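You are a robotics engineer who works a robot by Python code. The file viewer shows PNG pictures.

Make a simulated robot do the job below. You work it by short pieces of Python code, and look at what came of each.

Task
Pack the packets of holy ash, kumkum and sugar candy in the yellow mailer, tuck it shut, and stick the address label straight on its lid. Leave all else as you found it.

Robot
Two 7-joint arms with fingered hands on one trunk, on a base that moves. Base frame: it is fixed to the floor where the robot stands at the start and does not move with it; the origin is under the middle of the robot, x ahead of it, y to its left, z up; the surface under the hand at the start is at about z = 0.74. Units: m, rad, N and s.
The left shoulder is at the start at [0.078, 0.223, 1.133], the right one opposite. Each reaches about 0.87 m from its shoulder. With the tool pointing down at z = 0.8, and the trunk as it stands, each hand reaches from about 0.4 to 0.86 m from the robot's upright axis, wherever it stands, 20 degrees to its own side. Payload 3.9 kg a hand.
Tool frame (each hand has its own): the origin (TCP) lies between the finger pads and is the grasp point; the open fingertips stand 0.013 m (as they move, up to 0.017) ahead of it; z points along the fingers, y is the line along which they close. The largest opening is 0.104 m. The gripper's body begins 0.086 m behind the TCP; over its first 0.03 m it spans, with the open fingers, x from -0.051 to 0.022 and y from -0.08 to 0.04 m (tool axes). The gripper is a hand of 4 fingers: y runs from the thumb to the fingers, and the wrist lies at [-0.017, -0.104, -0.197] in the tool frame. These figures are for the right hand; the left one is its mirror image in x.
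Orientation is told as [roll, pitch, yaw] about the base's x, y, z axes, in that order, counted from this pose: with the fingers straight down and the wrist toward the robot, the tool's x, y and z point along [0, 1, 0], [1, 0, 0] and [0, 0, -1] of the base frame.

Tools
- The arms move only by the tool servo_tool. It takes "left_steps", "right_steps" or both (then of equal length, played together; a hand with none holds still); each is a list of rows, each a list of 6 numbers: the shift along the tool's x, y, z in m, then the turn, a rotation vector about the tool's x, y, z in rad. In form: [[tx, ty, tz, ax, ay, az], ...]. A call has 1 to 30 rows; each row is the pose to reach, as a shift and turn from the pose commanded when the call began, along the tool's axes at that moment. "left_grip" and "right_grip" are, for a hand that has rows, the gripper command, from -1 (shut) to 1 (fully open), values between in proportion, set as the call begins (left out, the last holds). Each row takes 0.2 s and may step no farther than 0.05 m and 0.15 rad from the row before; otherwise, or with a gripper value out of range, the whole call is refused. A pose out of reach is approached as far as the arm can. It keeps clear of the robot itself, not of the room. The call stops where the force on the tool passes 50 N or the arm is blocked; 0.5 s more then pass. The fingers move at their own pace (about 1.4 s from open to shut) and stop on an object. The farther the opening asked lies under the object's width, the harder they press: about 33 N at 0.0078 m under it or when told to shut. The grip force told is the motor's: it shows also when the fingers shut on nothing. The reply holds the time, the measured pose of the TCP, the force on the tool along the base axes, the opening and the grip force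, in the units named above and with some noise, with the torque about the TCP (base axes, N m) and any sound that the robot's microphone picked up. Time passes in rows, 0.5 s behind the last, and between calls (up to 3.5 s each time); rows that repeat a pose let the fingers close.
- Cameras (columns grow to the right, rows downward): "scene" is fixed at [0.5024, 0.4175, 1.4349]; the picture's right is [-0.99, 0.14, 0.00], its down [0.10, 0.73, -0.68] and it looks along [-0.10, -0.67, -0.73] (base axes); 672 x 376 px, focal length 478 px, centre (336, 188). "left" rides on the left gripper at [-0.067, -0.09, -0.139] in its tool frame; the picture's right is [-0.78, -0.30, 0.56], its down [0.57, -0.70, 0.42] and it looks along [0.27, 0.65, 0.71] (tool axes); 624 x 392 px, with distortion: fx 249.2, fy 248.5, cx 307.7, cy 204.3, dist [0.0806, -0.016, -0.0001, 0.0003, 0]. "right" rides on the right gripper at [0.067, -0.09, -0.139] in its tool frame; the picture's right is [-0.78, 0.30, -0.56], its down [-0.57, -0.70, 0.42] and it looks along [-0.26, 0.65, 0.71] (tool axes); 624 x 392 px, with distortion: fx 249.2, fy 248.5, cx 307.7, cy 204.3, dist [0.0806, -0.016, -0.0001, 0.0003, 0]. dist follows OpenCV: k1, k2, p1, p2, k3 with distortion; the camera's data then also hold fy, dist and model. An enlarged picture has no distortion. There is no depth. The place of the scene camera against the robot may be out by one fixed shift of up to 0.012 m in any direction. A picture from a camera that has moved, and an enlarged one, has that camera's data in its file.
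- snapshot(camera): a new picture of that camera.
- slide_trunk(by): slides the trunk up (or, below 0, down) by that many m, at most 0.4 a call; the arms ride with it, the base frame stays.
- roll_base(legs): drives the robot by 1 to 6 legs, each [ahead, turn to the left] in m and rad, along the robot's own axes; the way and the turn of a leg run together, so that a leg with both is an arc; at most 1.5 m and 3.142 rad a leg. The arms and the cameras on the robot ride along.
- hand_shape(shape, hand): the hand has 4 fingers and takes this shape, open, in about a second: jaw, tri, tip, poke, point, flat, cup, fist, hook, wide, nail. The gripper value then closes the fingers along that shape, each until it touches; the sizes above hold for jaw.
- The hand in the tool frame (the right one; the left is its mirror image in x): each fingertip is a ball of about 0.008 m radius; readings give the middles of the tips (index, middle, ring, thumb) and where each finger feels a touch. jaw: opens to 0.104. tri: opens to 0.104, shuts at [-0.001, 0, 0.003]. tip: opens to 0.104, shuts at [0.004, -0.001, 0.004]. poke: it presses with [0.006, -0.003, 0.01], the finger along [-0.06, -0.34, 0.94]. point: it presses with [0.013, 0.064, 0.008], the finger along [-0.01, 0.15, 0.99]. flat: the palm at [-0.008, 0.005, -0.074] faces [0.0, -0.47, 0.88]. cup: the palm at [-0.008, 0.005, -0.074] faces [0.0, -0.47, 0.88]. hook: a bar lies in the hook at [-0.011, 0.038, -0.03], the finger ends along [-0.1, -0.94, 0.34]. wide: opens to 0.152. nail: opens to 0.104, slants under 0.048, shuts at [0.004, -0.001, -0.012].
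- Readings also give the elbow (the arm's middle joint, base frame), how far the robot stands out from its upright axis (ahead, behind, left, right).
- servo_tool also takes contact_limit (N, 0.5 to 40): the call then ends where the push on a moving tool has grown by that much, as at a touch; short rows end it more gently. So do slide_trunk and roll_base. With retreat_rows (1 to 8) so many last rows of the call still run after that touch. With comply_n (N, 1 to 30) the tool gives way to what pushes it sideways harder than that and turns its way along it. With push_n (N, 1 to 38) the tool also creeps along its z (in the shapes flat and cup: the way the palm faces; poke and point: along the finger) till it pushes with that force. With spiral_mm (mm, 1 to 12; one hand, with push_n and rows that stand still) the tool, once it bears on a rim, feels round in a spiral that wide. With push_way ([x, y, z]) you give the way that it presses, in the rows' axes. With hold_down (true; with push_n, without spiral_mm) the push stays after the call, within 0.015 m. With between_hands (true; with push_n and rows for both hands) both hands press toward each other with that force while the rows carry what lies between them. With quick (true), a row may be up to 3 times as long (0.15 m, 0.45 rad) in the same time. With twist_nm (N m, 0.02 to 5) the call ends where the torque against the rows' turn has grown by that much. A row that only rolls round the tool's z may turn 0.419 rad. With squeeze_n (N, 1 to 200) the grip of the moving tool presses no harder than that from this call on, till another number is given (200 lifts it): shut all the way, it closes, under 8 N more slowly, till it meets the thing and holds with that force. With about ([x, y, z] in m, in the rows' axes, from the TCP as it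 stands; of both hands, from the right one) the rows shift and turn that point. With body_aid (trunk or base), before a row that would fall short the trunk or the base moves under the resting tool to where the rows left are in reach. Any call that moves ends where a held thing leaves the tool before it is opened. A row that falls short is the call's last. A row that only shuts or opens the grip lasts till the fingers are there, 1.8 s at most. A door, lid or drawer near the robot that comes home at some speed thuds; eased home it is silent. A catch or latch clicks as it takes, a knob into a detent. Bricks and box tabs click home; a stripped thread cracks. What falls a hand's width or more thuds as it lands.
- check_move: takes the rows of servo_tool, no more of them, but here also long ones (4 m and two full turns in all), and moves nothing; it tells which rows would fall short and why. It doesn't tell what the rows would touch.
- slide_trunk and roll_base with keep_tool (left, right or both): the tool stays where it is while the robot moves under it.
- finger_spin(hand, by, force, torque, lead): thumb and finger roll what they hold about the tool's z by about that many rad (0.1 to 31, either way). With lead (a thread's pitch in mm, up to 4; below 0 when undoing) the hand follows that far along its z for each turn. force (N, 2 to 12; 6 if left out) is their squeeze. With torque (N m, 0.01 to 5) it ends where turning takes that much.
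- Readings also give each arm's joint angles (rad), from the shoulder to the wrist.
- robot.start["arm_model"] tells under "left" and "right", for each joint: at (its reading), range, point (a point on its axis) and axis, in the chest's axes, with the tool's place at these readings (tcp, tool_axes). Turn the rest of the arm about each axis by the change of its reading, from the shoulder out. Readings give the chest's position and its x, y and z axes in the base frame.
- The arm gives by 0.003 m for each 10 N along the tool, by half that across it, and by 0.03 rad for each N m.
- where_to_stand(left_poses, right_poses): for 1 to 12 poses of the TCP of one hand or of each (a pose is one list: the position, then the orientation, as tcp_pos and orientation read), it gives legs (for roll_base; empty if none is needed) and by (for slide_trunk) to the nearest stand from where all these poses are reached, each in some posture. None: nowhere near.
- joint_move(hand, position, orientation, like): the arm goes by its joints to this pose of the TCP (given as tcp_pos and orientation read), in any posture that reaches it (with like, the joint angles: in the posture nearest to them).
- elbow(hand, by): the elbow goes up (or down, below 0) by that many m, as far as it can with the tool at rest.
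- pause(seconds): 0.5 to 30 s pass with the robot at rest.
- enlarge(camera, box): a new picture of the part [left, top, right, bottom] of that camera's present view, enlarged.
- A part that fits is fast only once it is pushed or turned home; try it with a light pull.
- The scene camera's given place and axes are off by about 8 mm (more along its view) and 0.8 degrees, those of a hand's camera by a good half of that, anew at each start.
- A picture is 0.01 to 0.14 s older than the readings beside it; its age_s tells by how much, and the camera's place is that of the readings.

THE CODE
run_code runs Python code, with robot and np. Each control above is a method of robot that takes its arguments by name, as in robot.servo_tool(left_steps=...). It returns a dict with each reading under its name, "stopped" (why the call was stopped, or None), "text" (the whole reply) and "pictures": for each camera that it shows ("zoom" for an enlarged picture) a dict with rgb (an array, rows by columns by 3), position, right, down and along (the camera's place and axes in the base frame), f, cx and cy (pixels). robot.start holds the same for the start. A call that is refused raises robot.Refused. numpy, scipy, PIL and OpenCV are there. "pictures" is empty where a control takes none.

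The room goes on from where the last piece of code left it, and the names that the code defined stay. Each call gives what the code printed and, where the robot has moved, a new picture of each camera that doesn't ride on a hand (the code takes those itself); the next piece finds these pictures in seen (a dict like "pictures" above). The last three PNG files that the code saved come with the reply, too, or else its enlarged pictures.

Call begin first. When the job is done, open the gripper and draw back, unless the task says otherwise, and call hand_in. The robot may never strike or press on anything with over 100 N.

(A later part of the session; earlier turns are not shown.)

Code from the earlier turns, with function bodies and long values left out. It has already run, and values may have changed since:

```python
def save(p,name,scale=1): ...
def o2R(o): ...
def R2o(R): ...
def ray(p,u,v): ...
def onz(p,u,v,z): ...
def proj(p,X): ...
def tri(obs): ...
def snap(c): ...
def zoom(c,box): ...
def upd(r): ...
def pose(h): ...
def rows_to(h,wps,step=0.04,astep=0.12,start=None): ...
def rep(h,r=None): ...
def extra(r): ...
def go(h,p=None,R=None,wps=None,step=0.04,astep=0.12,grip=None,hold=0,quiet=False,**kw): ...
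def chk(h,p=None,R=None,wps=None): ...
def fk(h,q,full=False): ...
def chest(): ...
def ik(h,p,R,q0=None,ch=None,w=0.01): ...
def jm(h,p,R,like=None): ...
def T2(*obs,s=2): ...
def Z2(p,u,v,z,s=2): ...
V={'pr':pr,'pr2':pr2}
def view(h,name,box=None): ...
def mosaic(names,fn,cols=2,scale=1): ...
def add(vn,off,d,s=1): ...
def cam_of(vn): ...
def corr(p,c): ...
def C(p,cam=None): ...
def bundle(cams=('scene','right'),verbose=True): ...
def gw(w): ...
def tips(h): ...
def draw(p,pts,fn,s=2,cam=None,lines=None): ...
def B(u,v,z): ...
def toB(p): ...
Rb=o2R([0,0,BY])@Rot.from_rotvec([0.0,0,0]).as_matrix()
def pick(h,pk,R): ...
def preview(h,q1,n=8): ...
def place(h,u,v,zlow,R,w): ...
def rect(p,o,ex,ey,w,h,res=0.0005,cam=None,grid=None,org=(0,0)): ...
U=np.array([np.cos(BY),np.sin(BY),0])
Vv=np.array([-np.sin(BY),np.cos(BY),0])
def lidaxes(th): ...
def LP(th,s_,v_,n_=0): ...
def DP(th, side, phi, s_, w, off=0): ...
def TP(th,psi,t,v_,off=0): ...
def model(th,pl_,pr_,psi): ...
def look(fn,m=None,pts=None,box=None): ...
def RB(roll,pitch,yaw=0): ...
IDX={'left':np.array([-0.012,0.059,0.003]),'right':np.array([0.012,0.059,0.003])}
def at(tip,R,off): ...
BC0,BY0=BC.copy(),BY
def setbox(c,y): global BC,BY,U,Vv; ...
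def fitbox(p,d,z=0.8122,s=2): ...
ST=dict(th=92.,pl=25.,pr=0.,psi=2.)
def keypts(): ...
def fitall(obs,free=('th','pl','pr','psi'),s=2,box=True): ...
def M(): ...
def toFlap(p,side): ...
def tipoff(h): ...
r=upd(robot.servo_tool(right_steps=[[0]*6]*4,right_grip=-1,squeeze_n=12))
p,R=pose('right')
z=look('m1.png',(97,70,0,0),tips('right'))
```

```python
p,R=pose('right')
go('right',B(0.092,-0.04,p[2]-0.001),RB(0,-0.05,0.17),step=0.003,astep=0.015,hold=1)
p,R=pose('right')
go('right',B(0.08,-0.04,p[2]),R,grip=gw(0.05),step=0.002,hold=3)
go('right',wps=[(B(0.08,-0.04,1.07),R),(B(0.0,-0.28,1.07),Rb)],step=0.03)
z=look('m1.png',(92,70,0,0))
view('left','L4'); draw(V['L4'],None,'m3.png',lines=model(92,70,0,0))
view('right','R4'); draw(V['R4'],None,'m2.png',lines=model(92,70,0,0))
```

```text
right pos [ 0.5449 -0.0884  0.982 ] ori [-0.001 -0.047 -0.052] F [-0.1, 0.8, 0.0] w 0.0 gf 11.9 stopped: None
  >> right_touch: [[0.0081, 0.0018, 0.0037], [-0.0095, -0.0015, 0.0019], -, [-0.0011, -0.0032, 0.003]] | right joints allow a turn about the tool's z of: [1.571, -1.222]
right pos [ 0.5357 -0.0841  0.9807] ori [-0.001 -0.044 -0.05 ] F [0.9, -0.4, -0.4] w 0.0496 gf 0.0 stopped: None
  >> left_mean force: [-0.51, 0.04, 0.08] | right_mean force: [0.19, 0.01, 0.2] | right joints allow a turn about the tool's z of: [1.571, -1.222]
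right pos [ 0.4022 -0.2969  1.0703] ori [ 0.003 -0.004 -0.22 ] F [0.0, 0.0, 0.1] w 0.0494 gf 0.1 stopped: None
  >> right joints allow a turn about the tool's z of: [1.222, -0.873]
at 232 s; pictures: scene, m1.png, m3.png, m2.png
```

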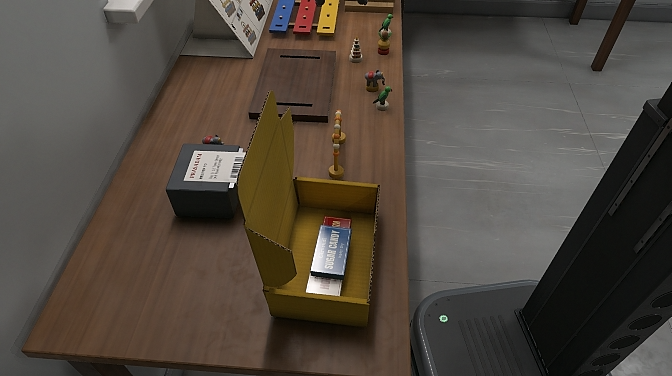

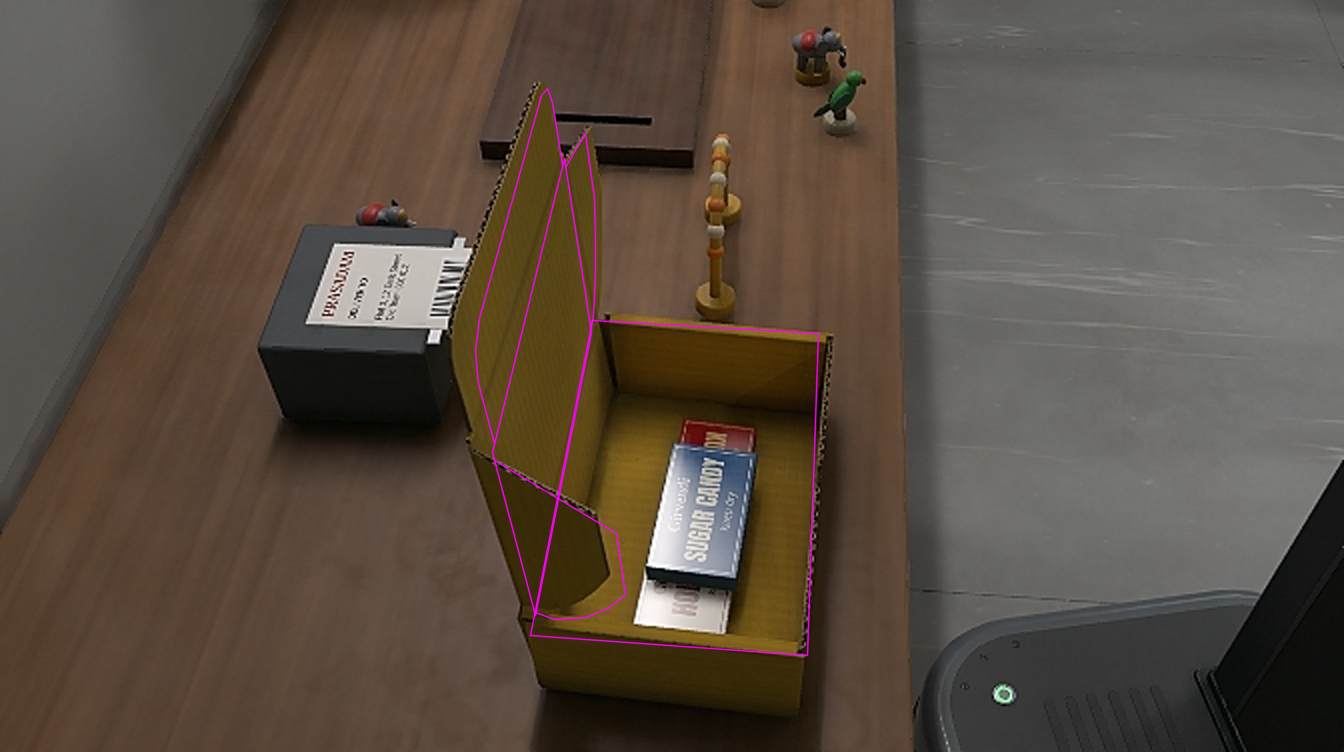

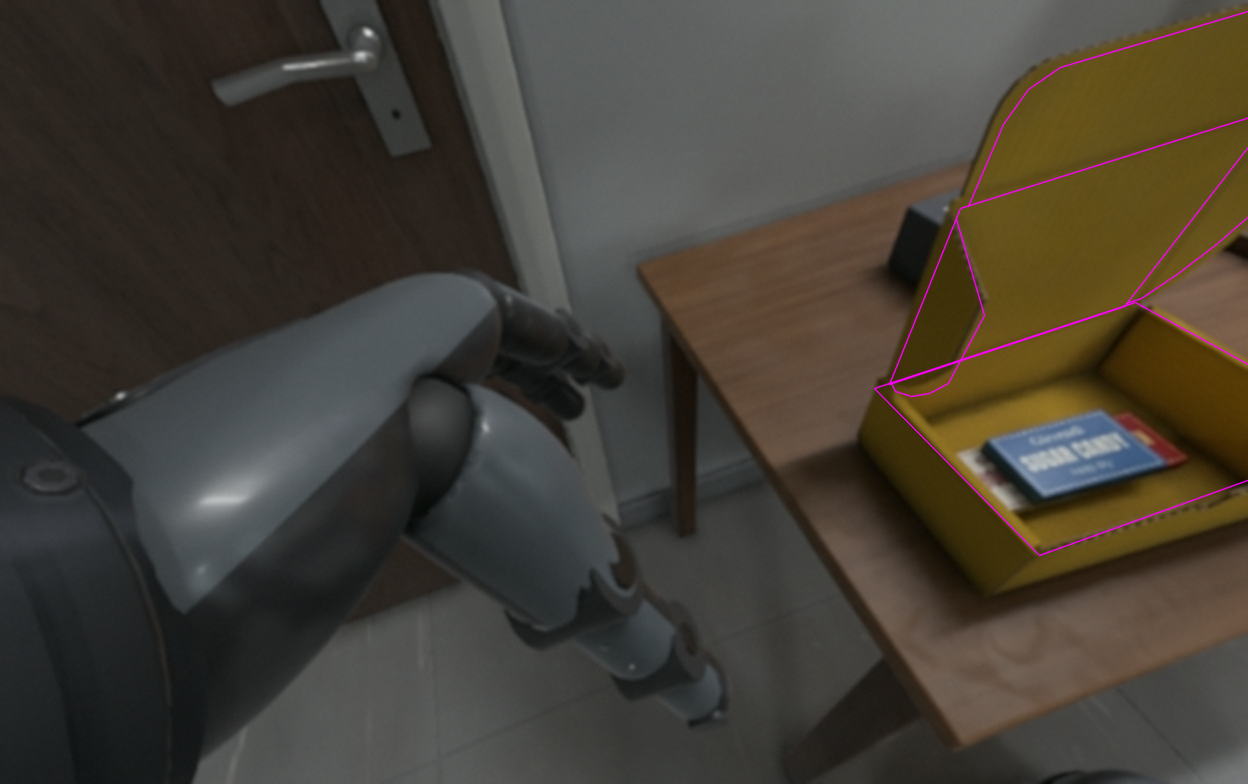

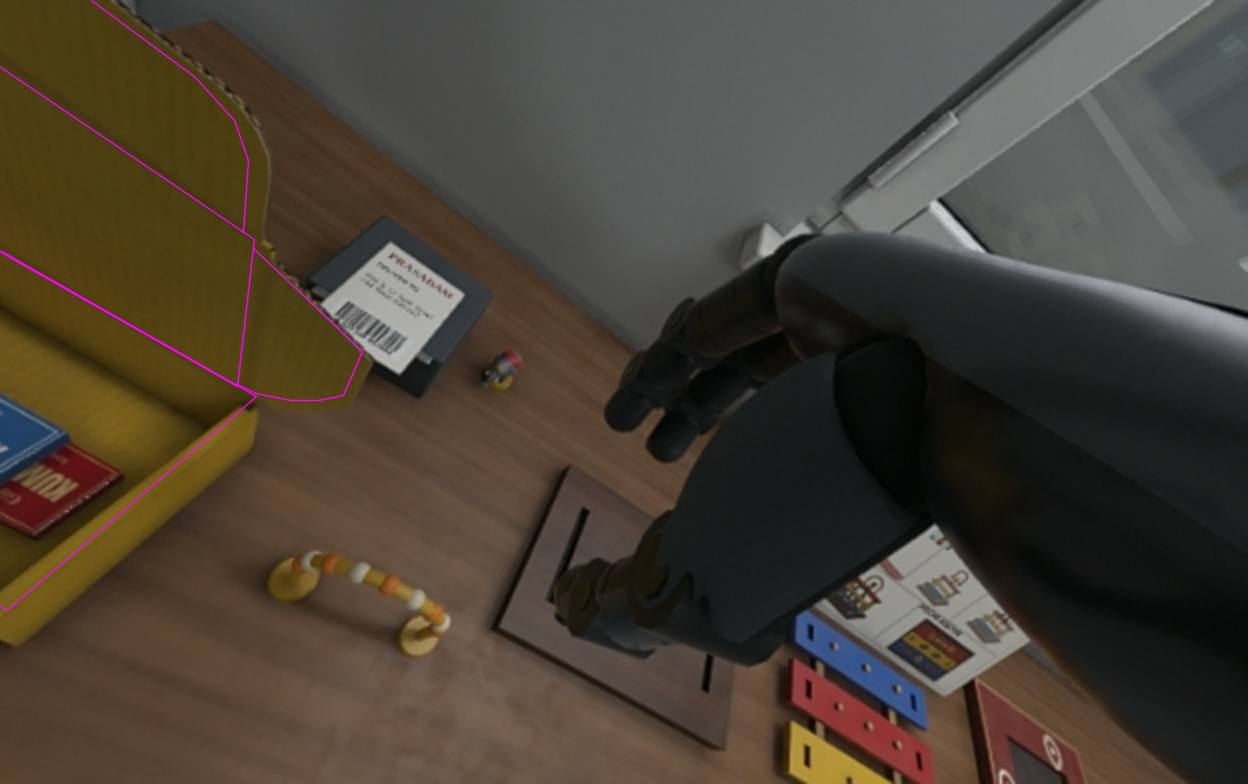

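```python
ST.update(th=96,pl=70,psi=0)
fitall([(z,dict(FR=(833,337),BR=(606,315),TL=(468,440),L1=(596,515),L2=(608,575),BL=(521,619),FL=(804,657),R1=(587,127),TR=(563,155))),(V['R4'],dict(TR=(270,245),R1=(372,358),R2=(352,403),BR=(256,410))),(V['L4'],dict(TL=(955,202),L1=(986,297),BL=(880,378)))],free=('th','pl','pr'))
draw(z,None,'m1.png',lines=model(*M()))
RLh=RB(-0.35,0.08,0)
ph_=TP(ST['th'],ST['psi'],0.03,-0.035,0.002)
RR=RB(0.5,0,0)
WL=[(B(0.03,0.2,1.10),RLh),(ph_+[0,0,0.075]+0.02*Vv,RLh),(ph_,RLh)]
chk('left',wps=WL)
WR=[at(DP(ST['th'],-1,0,0.10,0.13,0.03),RR,IDX['right']),at(DP(ST['th'],-1,0,0.10,0.045,0.026),RR,IDX['right'])]
chk('right',wps=WR+[at(DP(ST['th'],-1,ph,0.10,0.043,0.012),RR,IDX['right']) for ph in range(0,130,30)])
```

```text
box [ 0.4637 -0.0281] -0.2775 moved [-0.0025 -0.0018] -3.1 {'th': 95.4, 'pl': 74.0, 'pr': -4.5, 'psi': 0} res mm [-1.4 -0.5 -0.2 -0.6  0.5 -0.7 -0.2 -0.6  2.4  0.3  2.   2.9 -2.7  0.1
 -0.8  0.2  0.5 -2.2 -0.   2.2  0.9 -0.1 -1.7  0.7 -0.5 -0.5  0.3 -4.
 -0.6 -0.9 -2.   4.5]
every row is in reach
left fingertips at the last pose, as now bent (base frame): [[0.595, -0.115, 0.983], [0.601, -0.095, 0.974], [0.607, -0.071, 0.969], [0.483, -0.071, 0.99]]
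every row is in reach
right fingertips at the last pose, as now bent (base frame): [[0.452, -0.124, 0.915], [0.447, -0.142, 0.905], [0.442, -0.162, 0.898], [0.386, -0.115, 0.911]]
at 232 s; pictures: scene, m1.png
```

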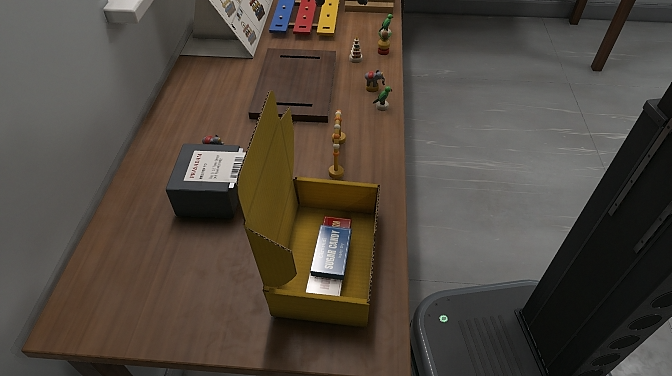

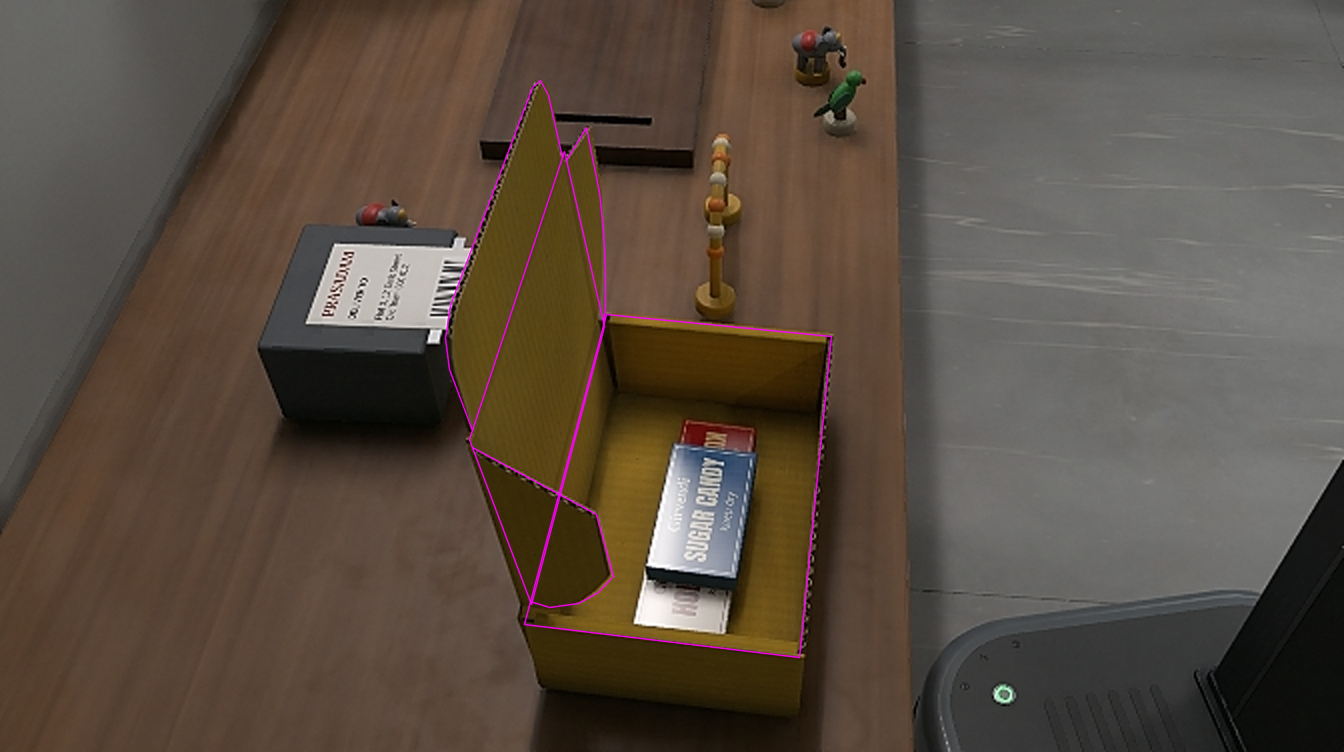

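```python
go('left',wps=WL[:2],grip=gw(0.04),step=0.03)
go('left',wps=WL[2:],step=0.015,contact_limit=3)
r=upd(robot.servo_tool(left_steps=[[0]*6]*8,left_grip=-1,squeeze_n=18)); rep('left'); extra(r)
go('right',wps=[(WR[0][0]+[0,0,0.08],RR),WR[0]],grip=1,step=0.03)
z=look('m1.png',M(),tips('right'))
view('right','R5'); draw(V['R5'],tips('right'),'m2.png',lines=model(*M()))
```

```text
left pos [ 0.5461 -0.0686  1.0613] ori [-0.353  0.081 -0.272] F [-0.1, 0.0, 0.0] w 0.0386 gf 0.0 stopped: None
  >> left joints allow a turn about the tool's z of: [1.92, -1.047]
left pos [ 0.5435 -0.0872  0.9861] ori [-0.348  0.083 -0.277] F [-0.4, 0.1, 0.0] w 0.0386 gf 0.0 stopped: None
  >> left joints allow a turn about the tool's z of: [1.396, -1.047]
left pos [ 0.5437 -0.0873  0.986 ] ori [-0.348  0.081 -0.279] F [1.2, -0.9, 0.5] w 0.0002 gf 17.7 stopped: None
  >> left_mean force: [0.23, 0.12, 0.18] | left_touch: [[-0.0068, -0.0007, 0.0052], [0.0109, -0.0017, 0.0036], [0.0299, -0.0016, 0.0008], [0.0015, -0.0045, 0.0028]] | right_mean force: [0.05, -0.08, 0.01] | left joints allow a turn about the tool's z of: [1.396, -1.047]
right pos [ 0.4479 -0.2801  0.907 ] ori [ 0.497  0.003 -0.281] F [0.2, -0.6, 0.7] w 0.0965 gf 0.2 stopped: None
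  >> left_touch: [[-0.0073, -0.0009, 0.0051], [0.0112, -0.0011, 0.0026], [0.0294, -0.0013, 0.0004], [0.0002, -0.0038, 0.0027]] | right joints allow a turn about the tool's z of: [3.316, -5.585]
at 246 s; pictures: scene, m1.png, m2.png
```

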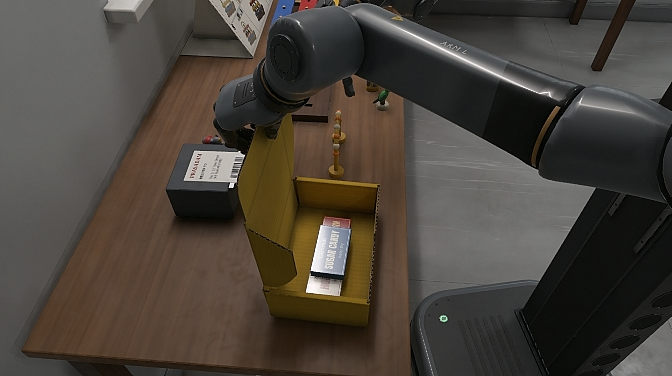

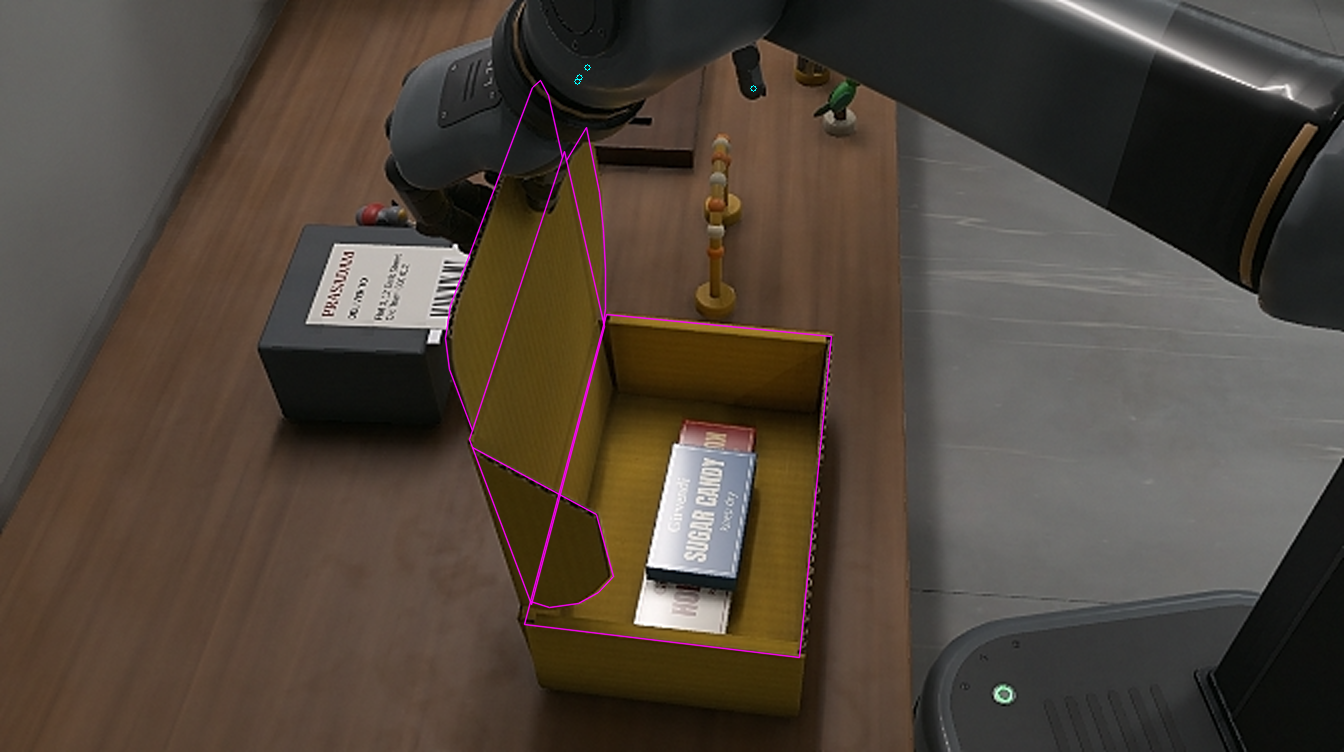

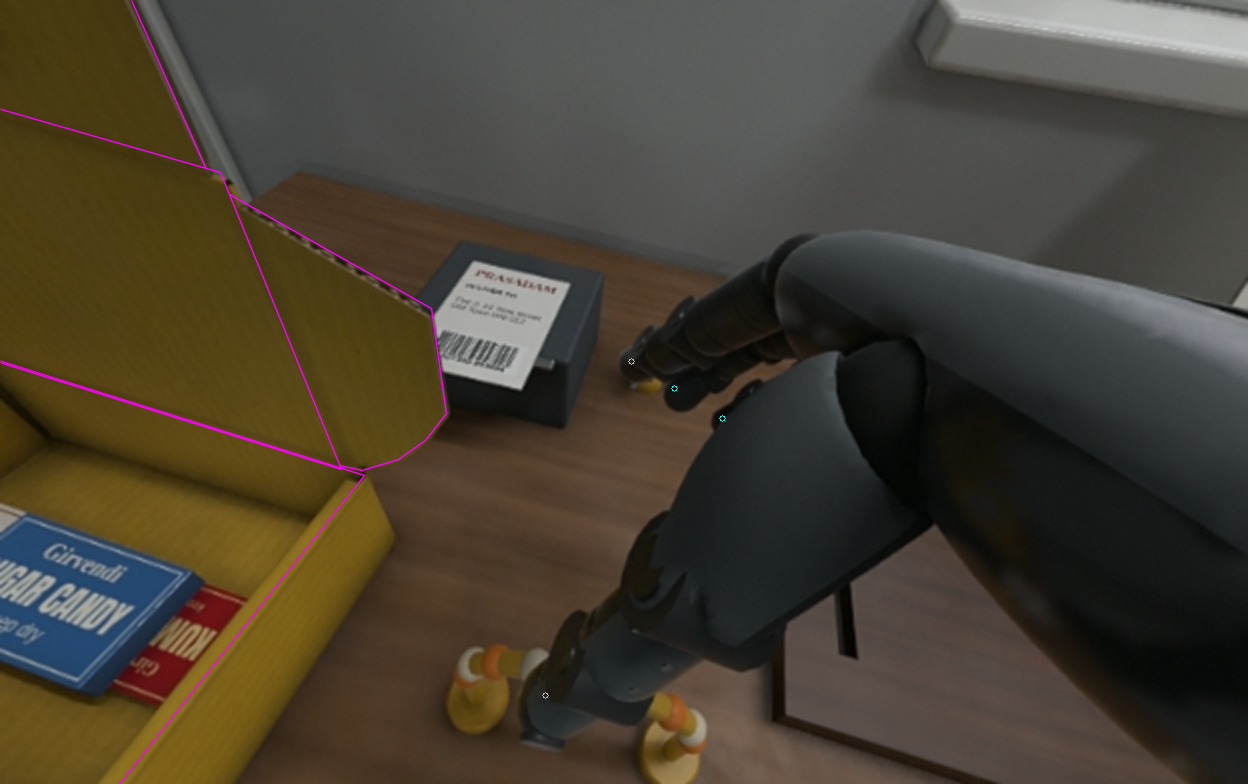

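```python
go('right',wps=WR[1:],step=0.02)
go('right',wps=[at(DP(ST['th'],-1,ph,0.10,0.045,0.013),RR,IDX['right']) for ph in range(0,71,10)],step=0.008,hold=3,contact_limit=7)
z=look('m1.png',(ST['th'],ST['pl'],70,0),tips('right'))
view('right','R5'); draw(V['R5'],tips('right'),'m2.png',lines=model(ST['th'],ST['pl'],70,0))
```

```text
right pos [ 0.4661 -0.1976  0.9087] ori [ 0.496 -0.004 -0.273] F [0.0, -0.2, 0.2] w 0.0965 gf 0.1 stopped: None
  >> left_touch: [[-0.0067, -0.001, 0.005], [0.0101, -0.0012, 0.0025], [0.0302, -0.0007, 0.0006], [-0.0003, -0.0035, 0.0031]] | right joints allow a turn about the tool's z of: [1.745, -5.585]
right pos [ 0.4134 -0.1618  0.9122] ori [ 0.502  0.002 -0.282] F [1.3, -1.9, -0.3] w 0.0965 gf 0.0 stopped: None
  >> left_mean force: [-1.25, 2.04, 0.43] | left_touch: [[-0.0062, -0.0021, 0.0028], [0.0119, -0.0004, 0.002], [0.0291, 0.002, -0.0001], [-0.0003, -0.0049, 0.0042]] | right_mean force: [1.02, -2.29, 0.58] | right_touch: [[0.0169, 0.0456, -0.0137], -, -, -] | right joints allow a turn about the tool's z of: [0.873, -5.585]
at 255 s; pictures: scene, m1.png, m2.png
```

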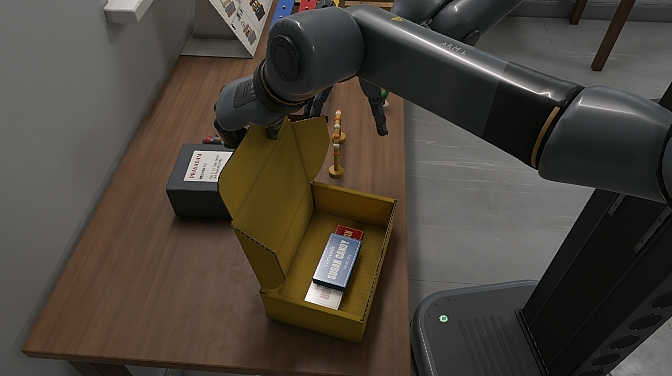

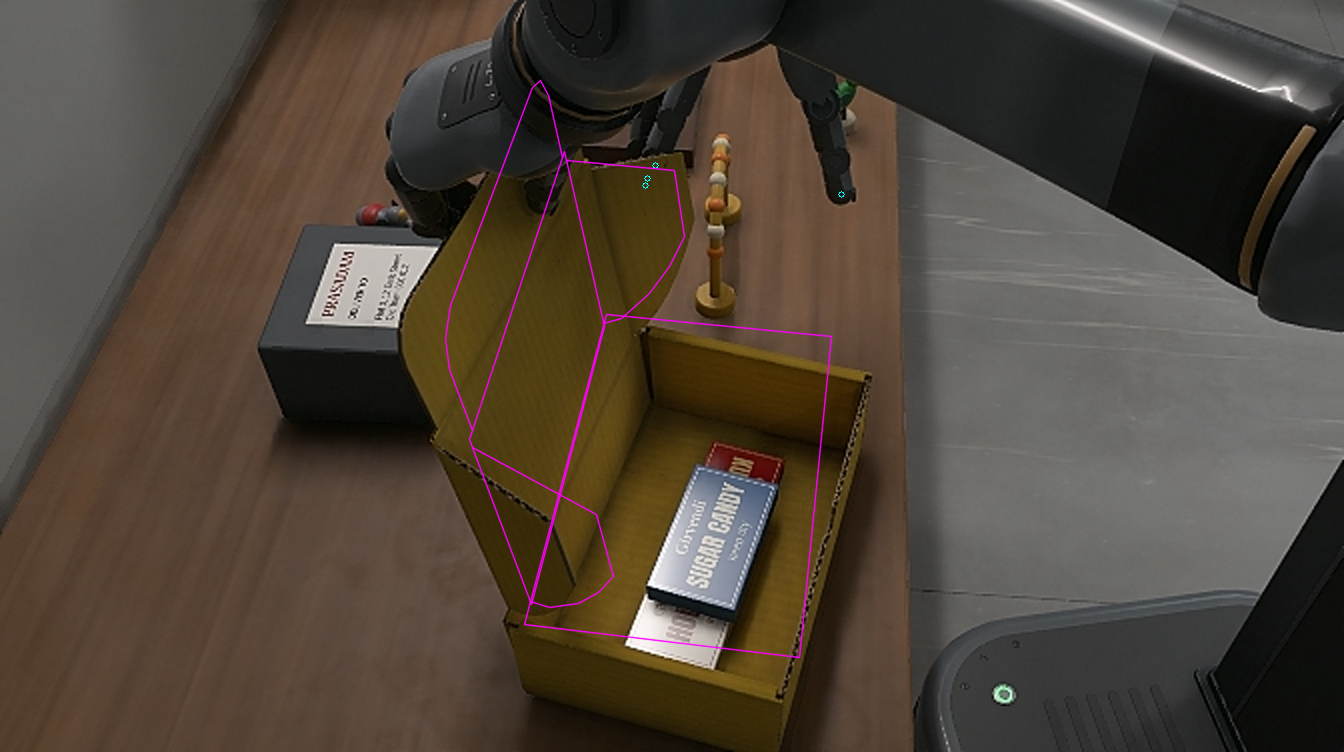

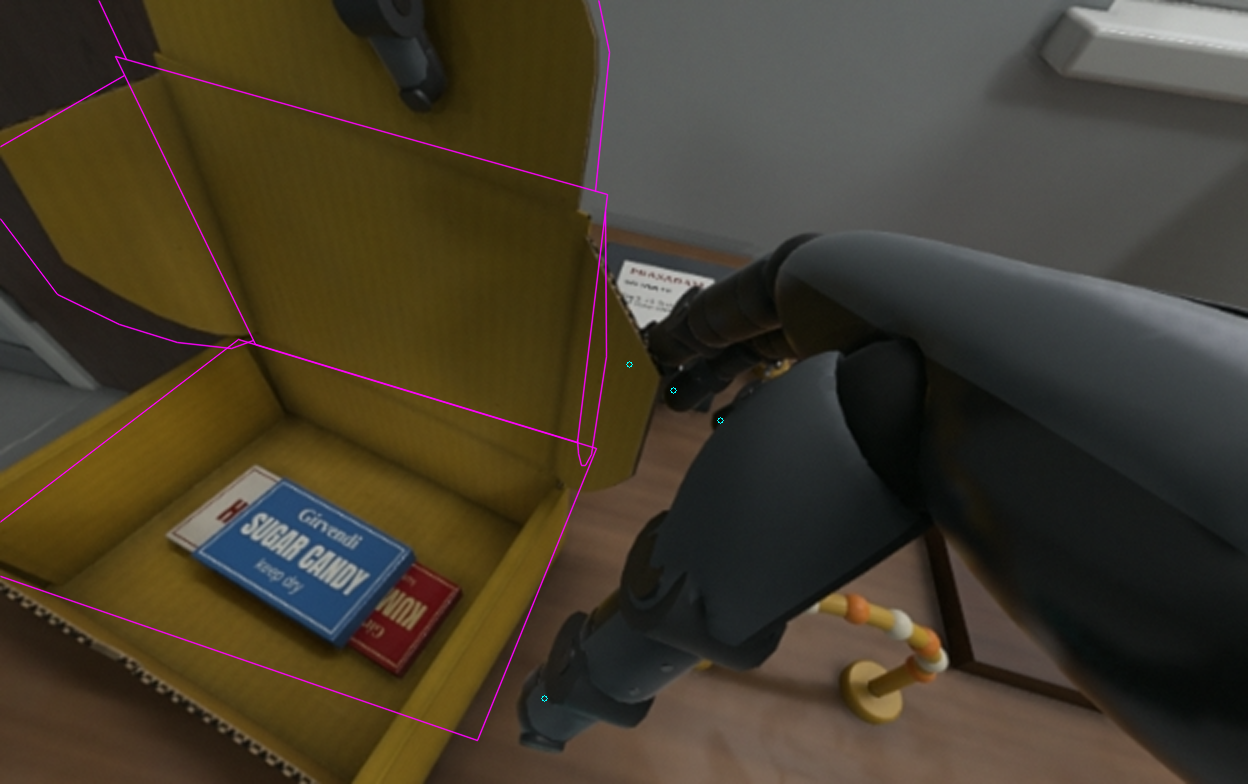

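```python
ST.update(pr=45)
fitall([(z,dict(FR=(872,376),BR=(643,327),TL=(432,438),L1=(551,518),L2=(575,584),BL=(503,621),FL=(783,701),R1=(681,153),R2=(693,220))),(V['R5'],dict(TR=(590,213),R1=(659,374),R2=(635,475),BR=(566,488),TL=(154,54)))],free=('th','pl','pr'))
print([toFlap(t,-1) for t in tips('right')])
off=tipoff('right'); f0=toFlap(tips('right')[0],-1); RRc=pose('right')[1]
phs=np.linspace(ST['pr']+5,ST['pr']+33,6)
go('right',wps=[at(DP(ST['th'],-1,ph,f0[0],f0[1]-0.008*(i+1)/6,f0[2]),RRc,off) for i,ph in enumerate(phs)],step=0.006,hold=3,contact_limit=6)
z=look('m1.png',(ST['th'],ST['pl'],phs[-1],0),tips('right'))
view('right','R5'); draw(V['R5'],tips('right'),'m2.png',lines=model(ST['th'],ST['pl'],phs[-1],0))
```

```text
box [ 0.4592 -0.0089] -0.4314 moved [-0.007   0.0174] -11.9 {'th': 100.5, 'pl': 75.7, 'pr': 33.9, 'psi': 0} res mm [-1.7 -0.6  2.1 -0.6 -0.3 -0.   0.2  0.8  2.5  0.4  3.6  4.9 -3.3  0.8
 -0.7 -2.   2.  -2.  -1.   0.3  0.8 -0.  -2.1  0.6  1.1 -2.9  0.8 -2.8]
[array([0.1003, 0.0358, 0.0064]), array([0.0905, 0.0468, 0.0239]), array([0.0826, 0.063 , 0.0402]), array([ 0.0766,  0.1224, -0.0698])]
right pos [ 0.4119 -0.1452  0.914 ] ori [ 0.503  0.005 -0.285] F [0.9, -1.8, 0.3] w 0.0939 gf 0.1 stopped: None
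  >> left_mean force: [0.17, 2.89, -0.08] | left_touch: [[-0.0059, -0.003, 0.002], [0.0112, -0.0005, 0.0018], [0.0314, 0.0021, -0.0012], [-0.0011, -0.0048, 0.0049]] | right_mean force: [0.15, -3.07, -0.89] | right_touch: [[0.0161, 0.048, 0.0072], -, -, -] | right joints allow a turn about the tool's z of: [0.698, -5.76]
at 261 s; pictures: scene, m1.png, m2.png
```

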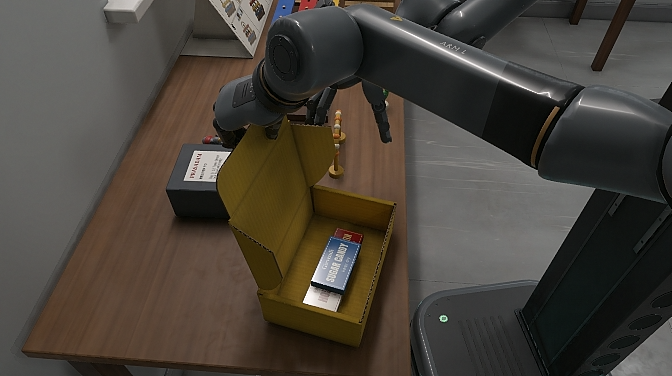

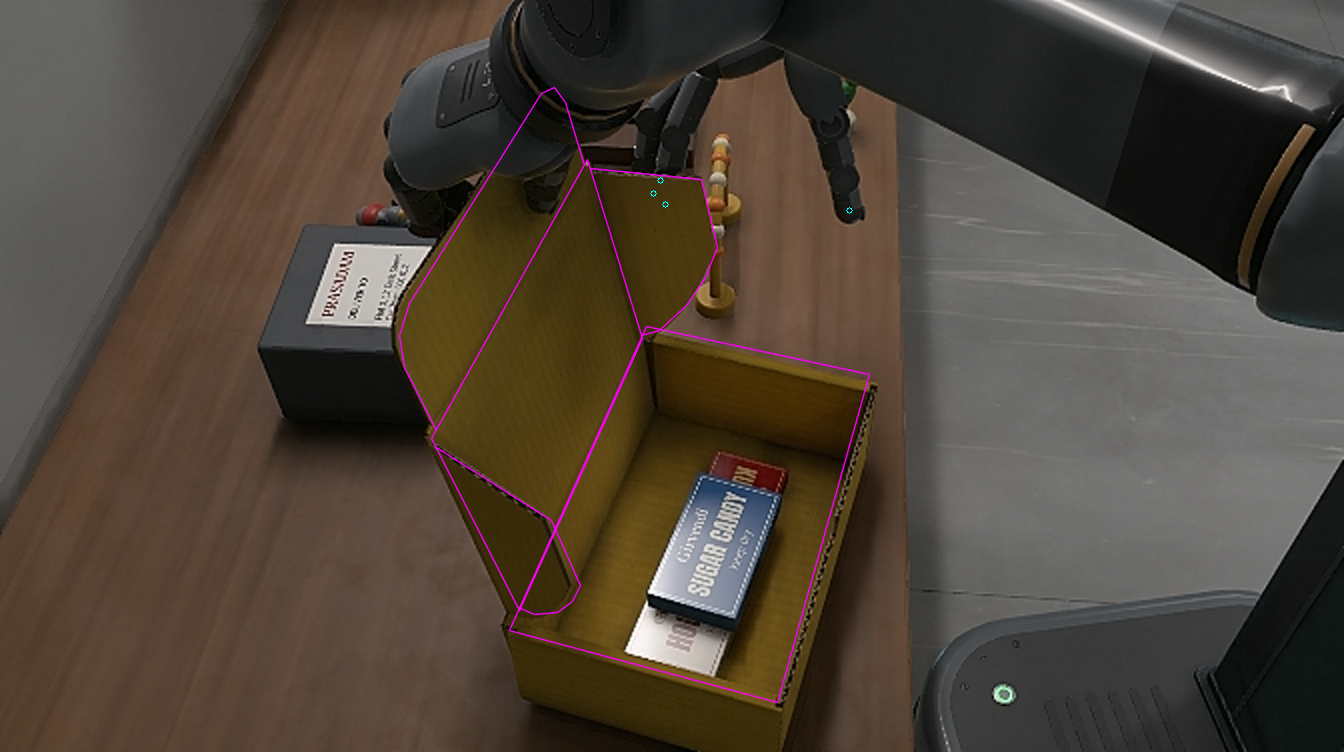

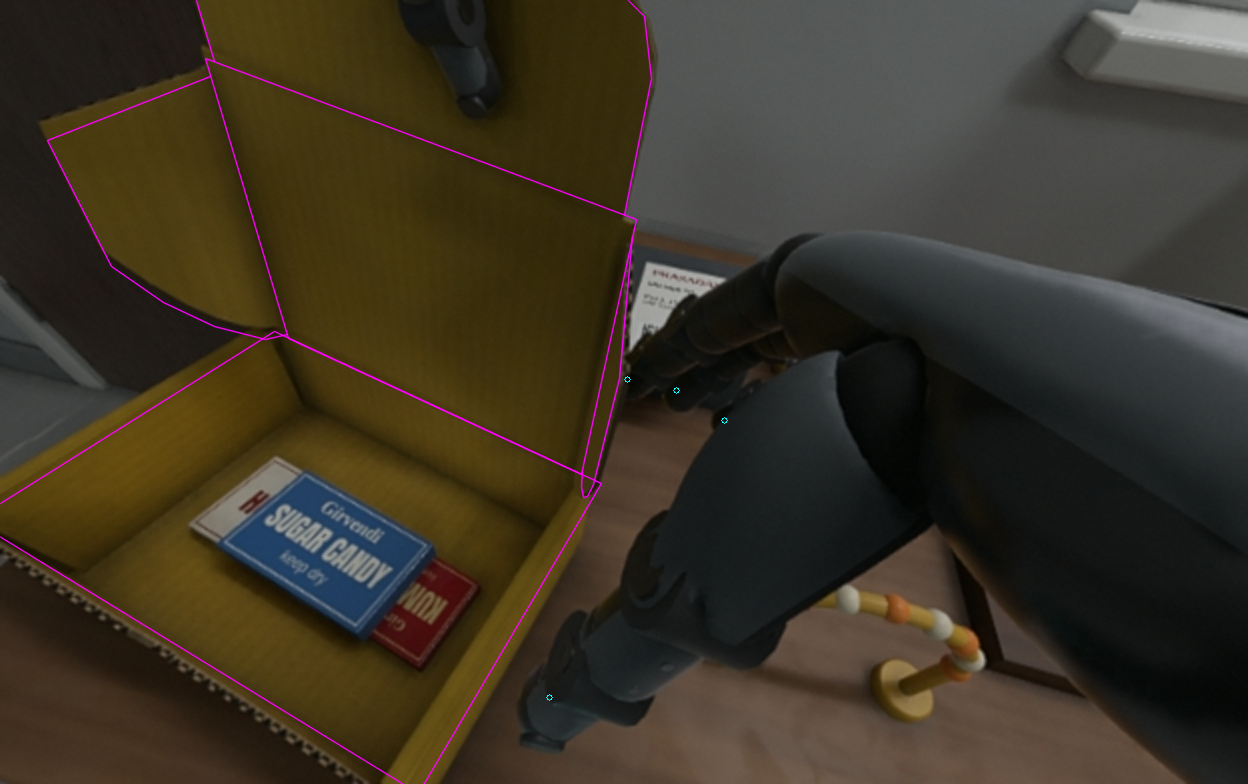

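```python
ST.update(pr=65)
print([toFlap(t,-1) for t in tips('right')])
off=tipoff('right'); f0=toFlap(tips('right')[0],-1)
phs=np.linspace(ST['pr']+5,ST['pr']+28,5)
go('right',wps=[at(DP(ST['th'],-1,ph,f0[0],f0[1]-0.005*(i+1)/5,f0[2]),RRc,off) for i,ph in enumerate(phs)],step=0.006,hold=3,contact_limit=6)
z=look('m1.png',(ST['th'],ST['pl'],phs[-1],0),tips('right'))
view('right','R5'); draw(V['R5'],tips('right'),'m2.png',lines=model(ST['th'],ST['pl'],phs[-1],0))
```

```text
[array([0.0972, 0.0365, 0.0052]), array([0.0903, 0.0298, 0.0276]), array([0.0824, 0.0353, 0.05  ]), array([ 0.0768,  0.1428, -0.0139])]
right pos [ 0.4181 -0.131   0.9143] ori [ 0.503  0.003 -0.285] F [-1.6, -2.7, 1.1] w 0.1007 gf 0.0 stopped: None
  >> left_mean force: [1.01, 3.0, 0.24] | left_touch: [[-0.0072, -0.0019, 0.0027], [0.0116, -0.0007, 0.002], [0.0299, 0.0006, -0.0012], [0.0001, -0.0042, 0.0037]] | right_mean force: [-1.73, -2.16, 0.31] | right_touch: [[0.0161, 0.0557, 0.0108], -, -, -] | right joints allow a turn about the tool's z of: [0.698, -5.76]
at 264 s; pictures: scene, m1.png, m2.png
```

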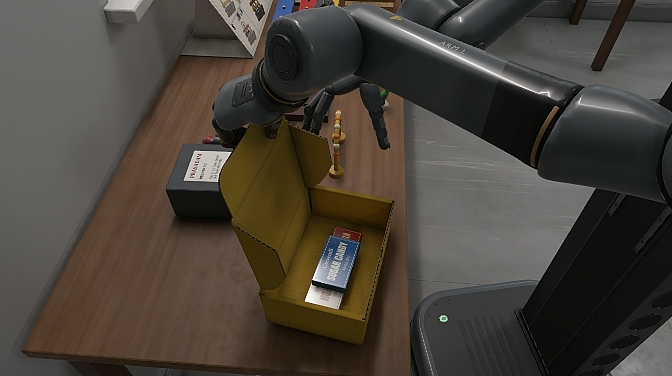

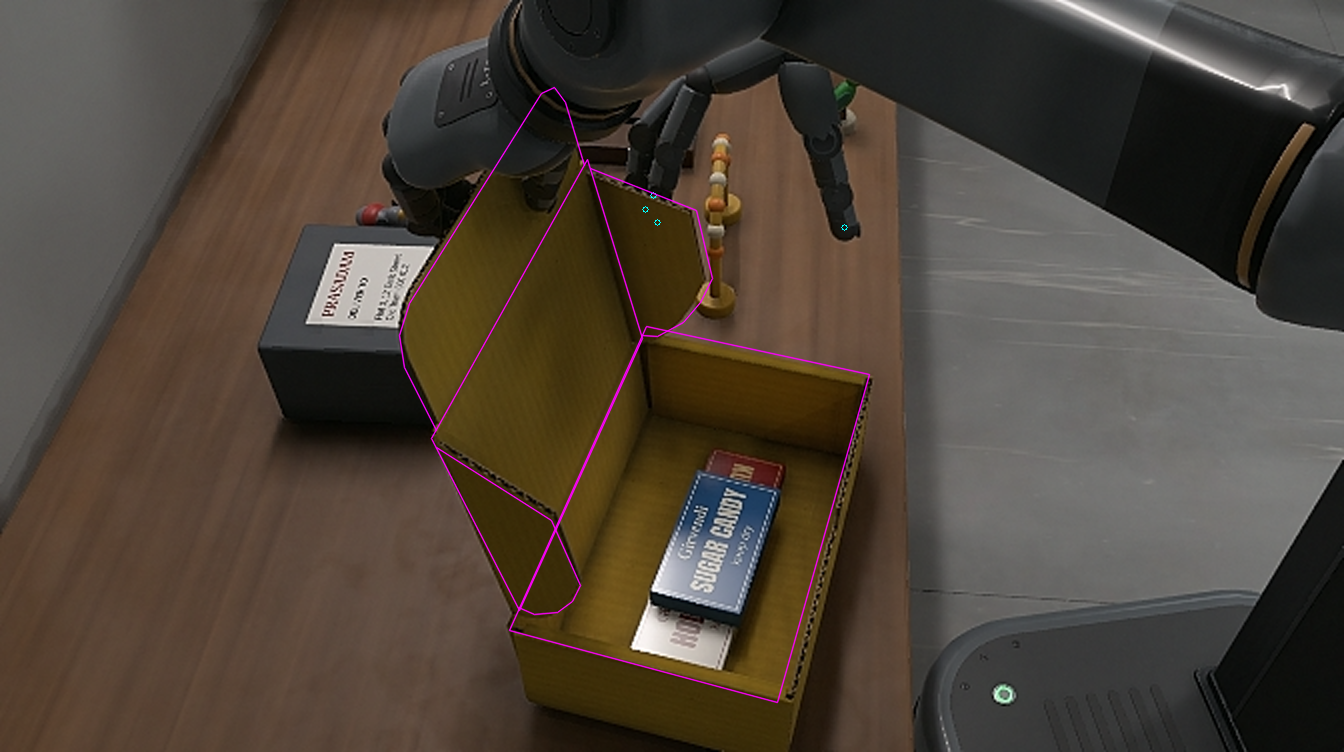

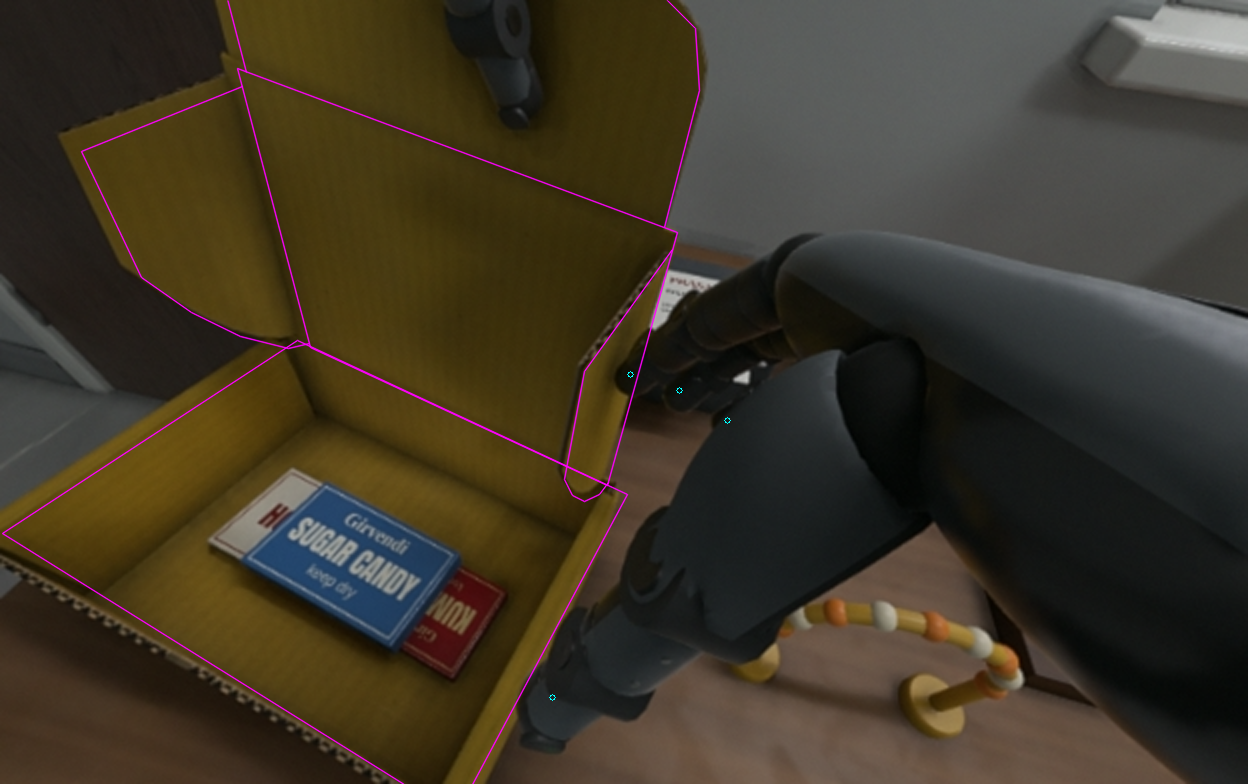

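```python
ST.update(pr=93)
off=tipoff('right'); f0=toFlap(tips('right')[0],-1); print(f0)
phs=np.linspace(ST['pr']+5,ST['pr']+20,4)
go('right',wps=[at(DP(ST['th'],-1,ph,f0[0],f0[1]-0.002*(i+1)/4,f0[2]),RRc,off) for i,ph in enumerate(phs)],step=0.006,hold=3,contact_limit=6)
view('right','R5'); draw(V['R5'],tips('right'),'m2.png',lines=model(ST['th'],ST['pl'],phs[-1],0))
p,R=pose('right')
go('right',p-0.045*Vv,R,step=0.005)
z=look('m1.png',(ST['th'],ST['pl'],90,0),tips('right'))
view('right','R6'); draw(V['R6'],tips('right'),'m3.png',lines=model(ST['th'],ST['pl'],90,0))
```

```text
[0.0983 0.0292 0.0056]
right pos [ 0.4247 -0.1226  0.9148] ori [ 0.502  0.    -0.28 ] F [-0.6, -3.3, -0.1] w 0.1013 gf 0.0 stopped: None
  >> left_mean force: [1.18, 2.64, 0.08] | left_touch: [[-0.0073, -0.0021, 0.0019], [0.0121, -0.0006, 0.0021], [0.0302, 0.0013, -0.001], [-0.0006, -0.0046, 0.0046]] | right_mean force: [-1.64, -2.23, 0.64] | right_touch: [[0.0158, 0.0538, 0.0117], -, -, -] | right joints allow a turn about the tool's z of: [0.698, -5.76]
right pos [ 0.4053 -0.1628  0.9147] ori [ 0.501  0.002 -0.276] F [-0.4, 0.0, 0.1] w 0.1035 gf 0.0 stopped: None
  >> left_touch: [[-0.0071, -0.0015, 0.0035], [0.0107, -0.0007, 0.0018], [0.0305, 0.0006, -0.0011], [-0.0003, -0.0037, 0.0031]] | right joints allow a turn about the tool's z of: [0.873, -5.585]
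at 269 s; pictures: scene, m2.png, m1.png, m3.png
```

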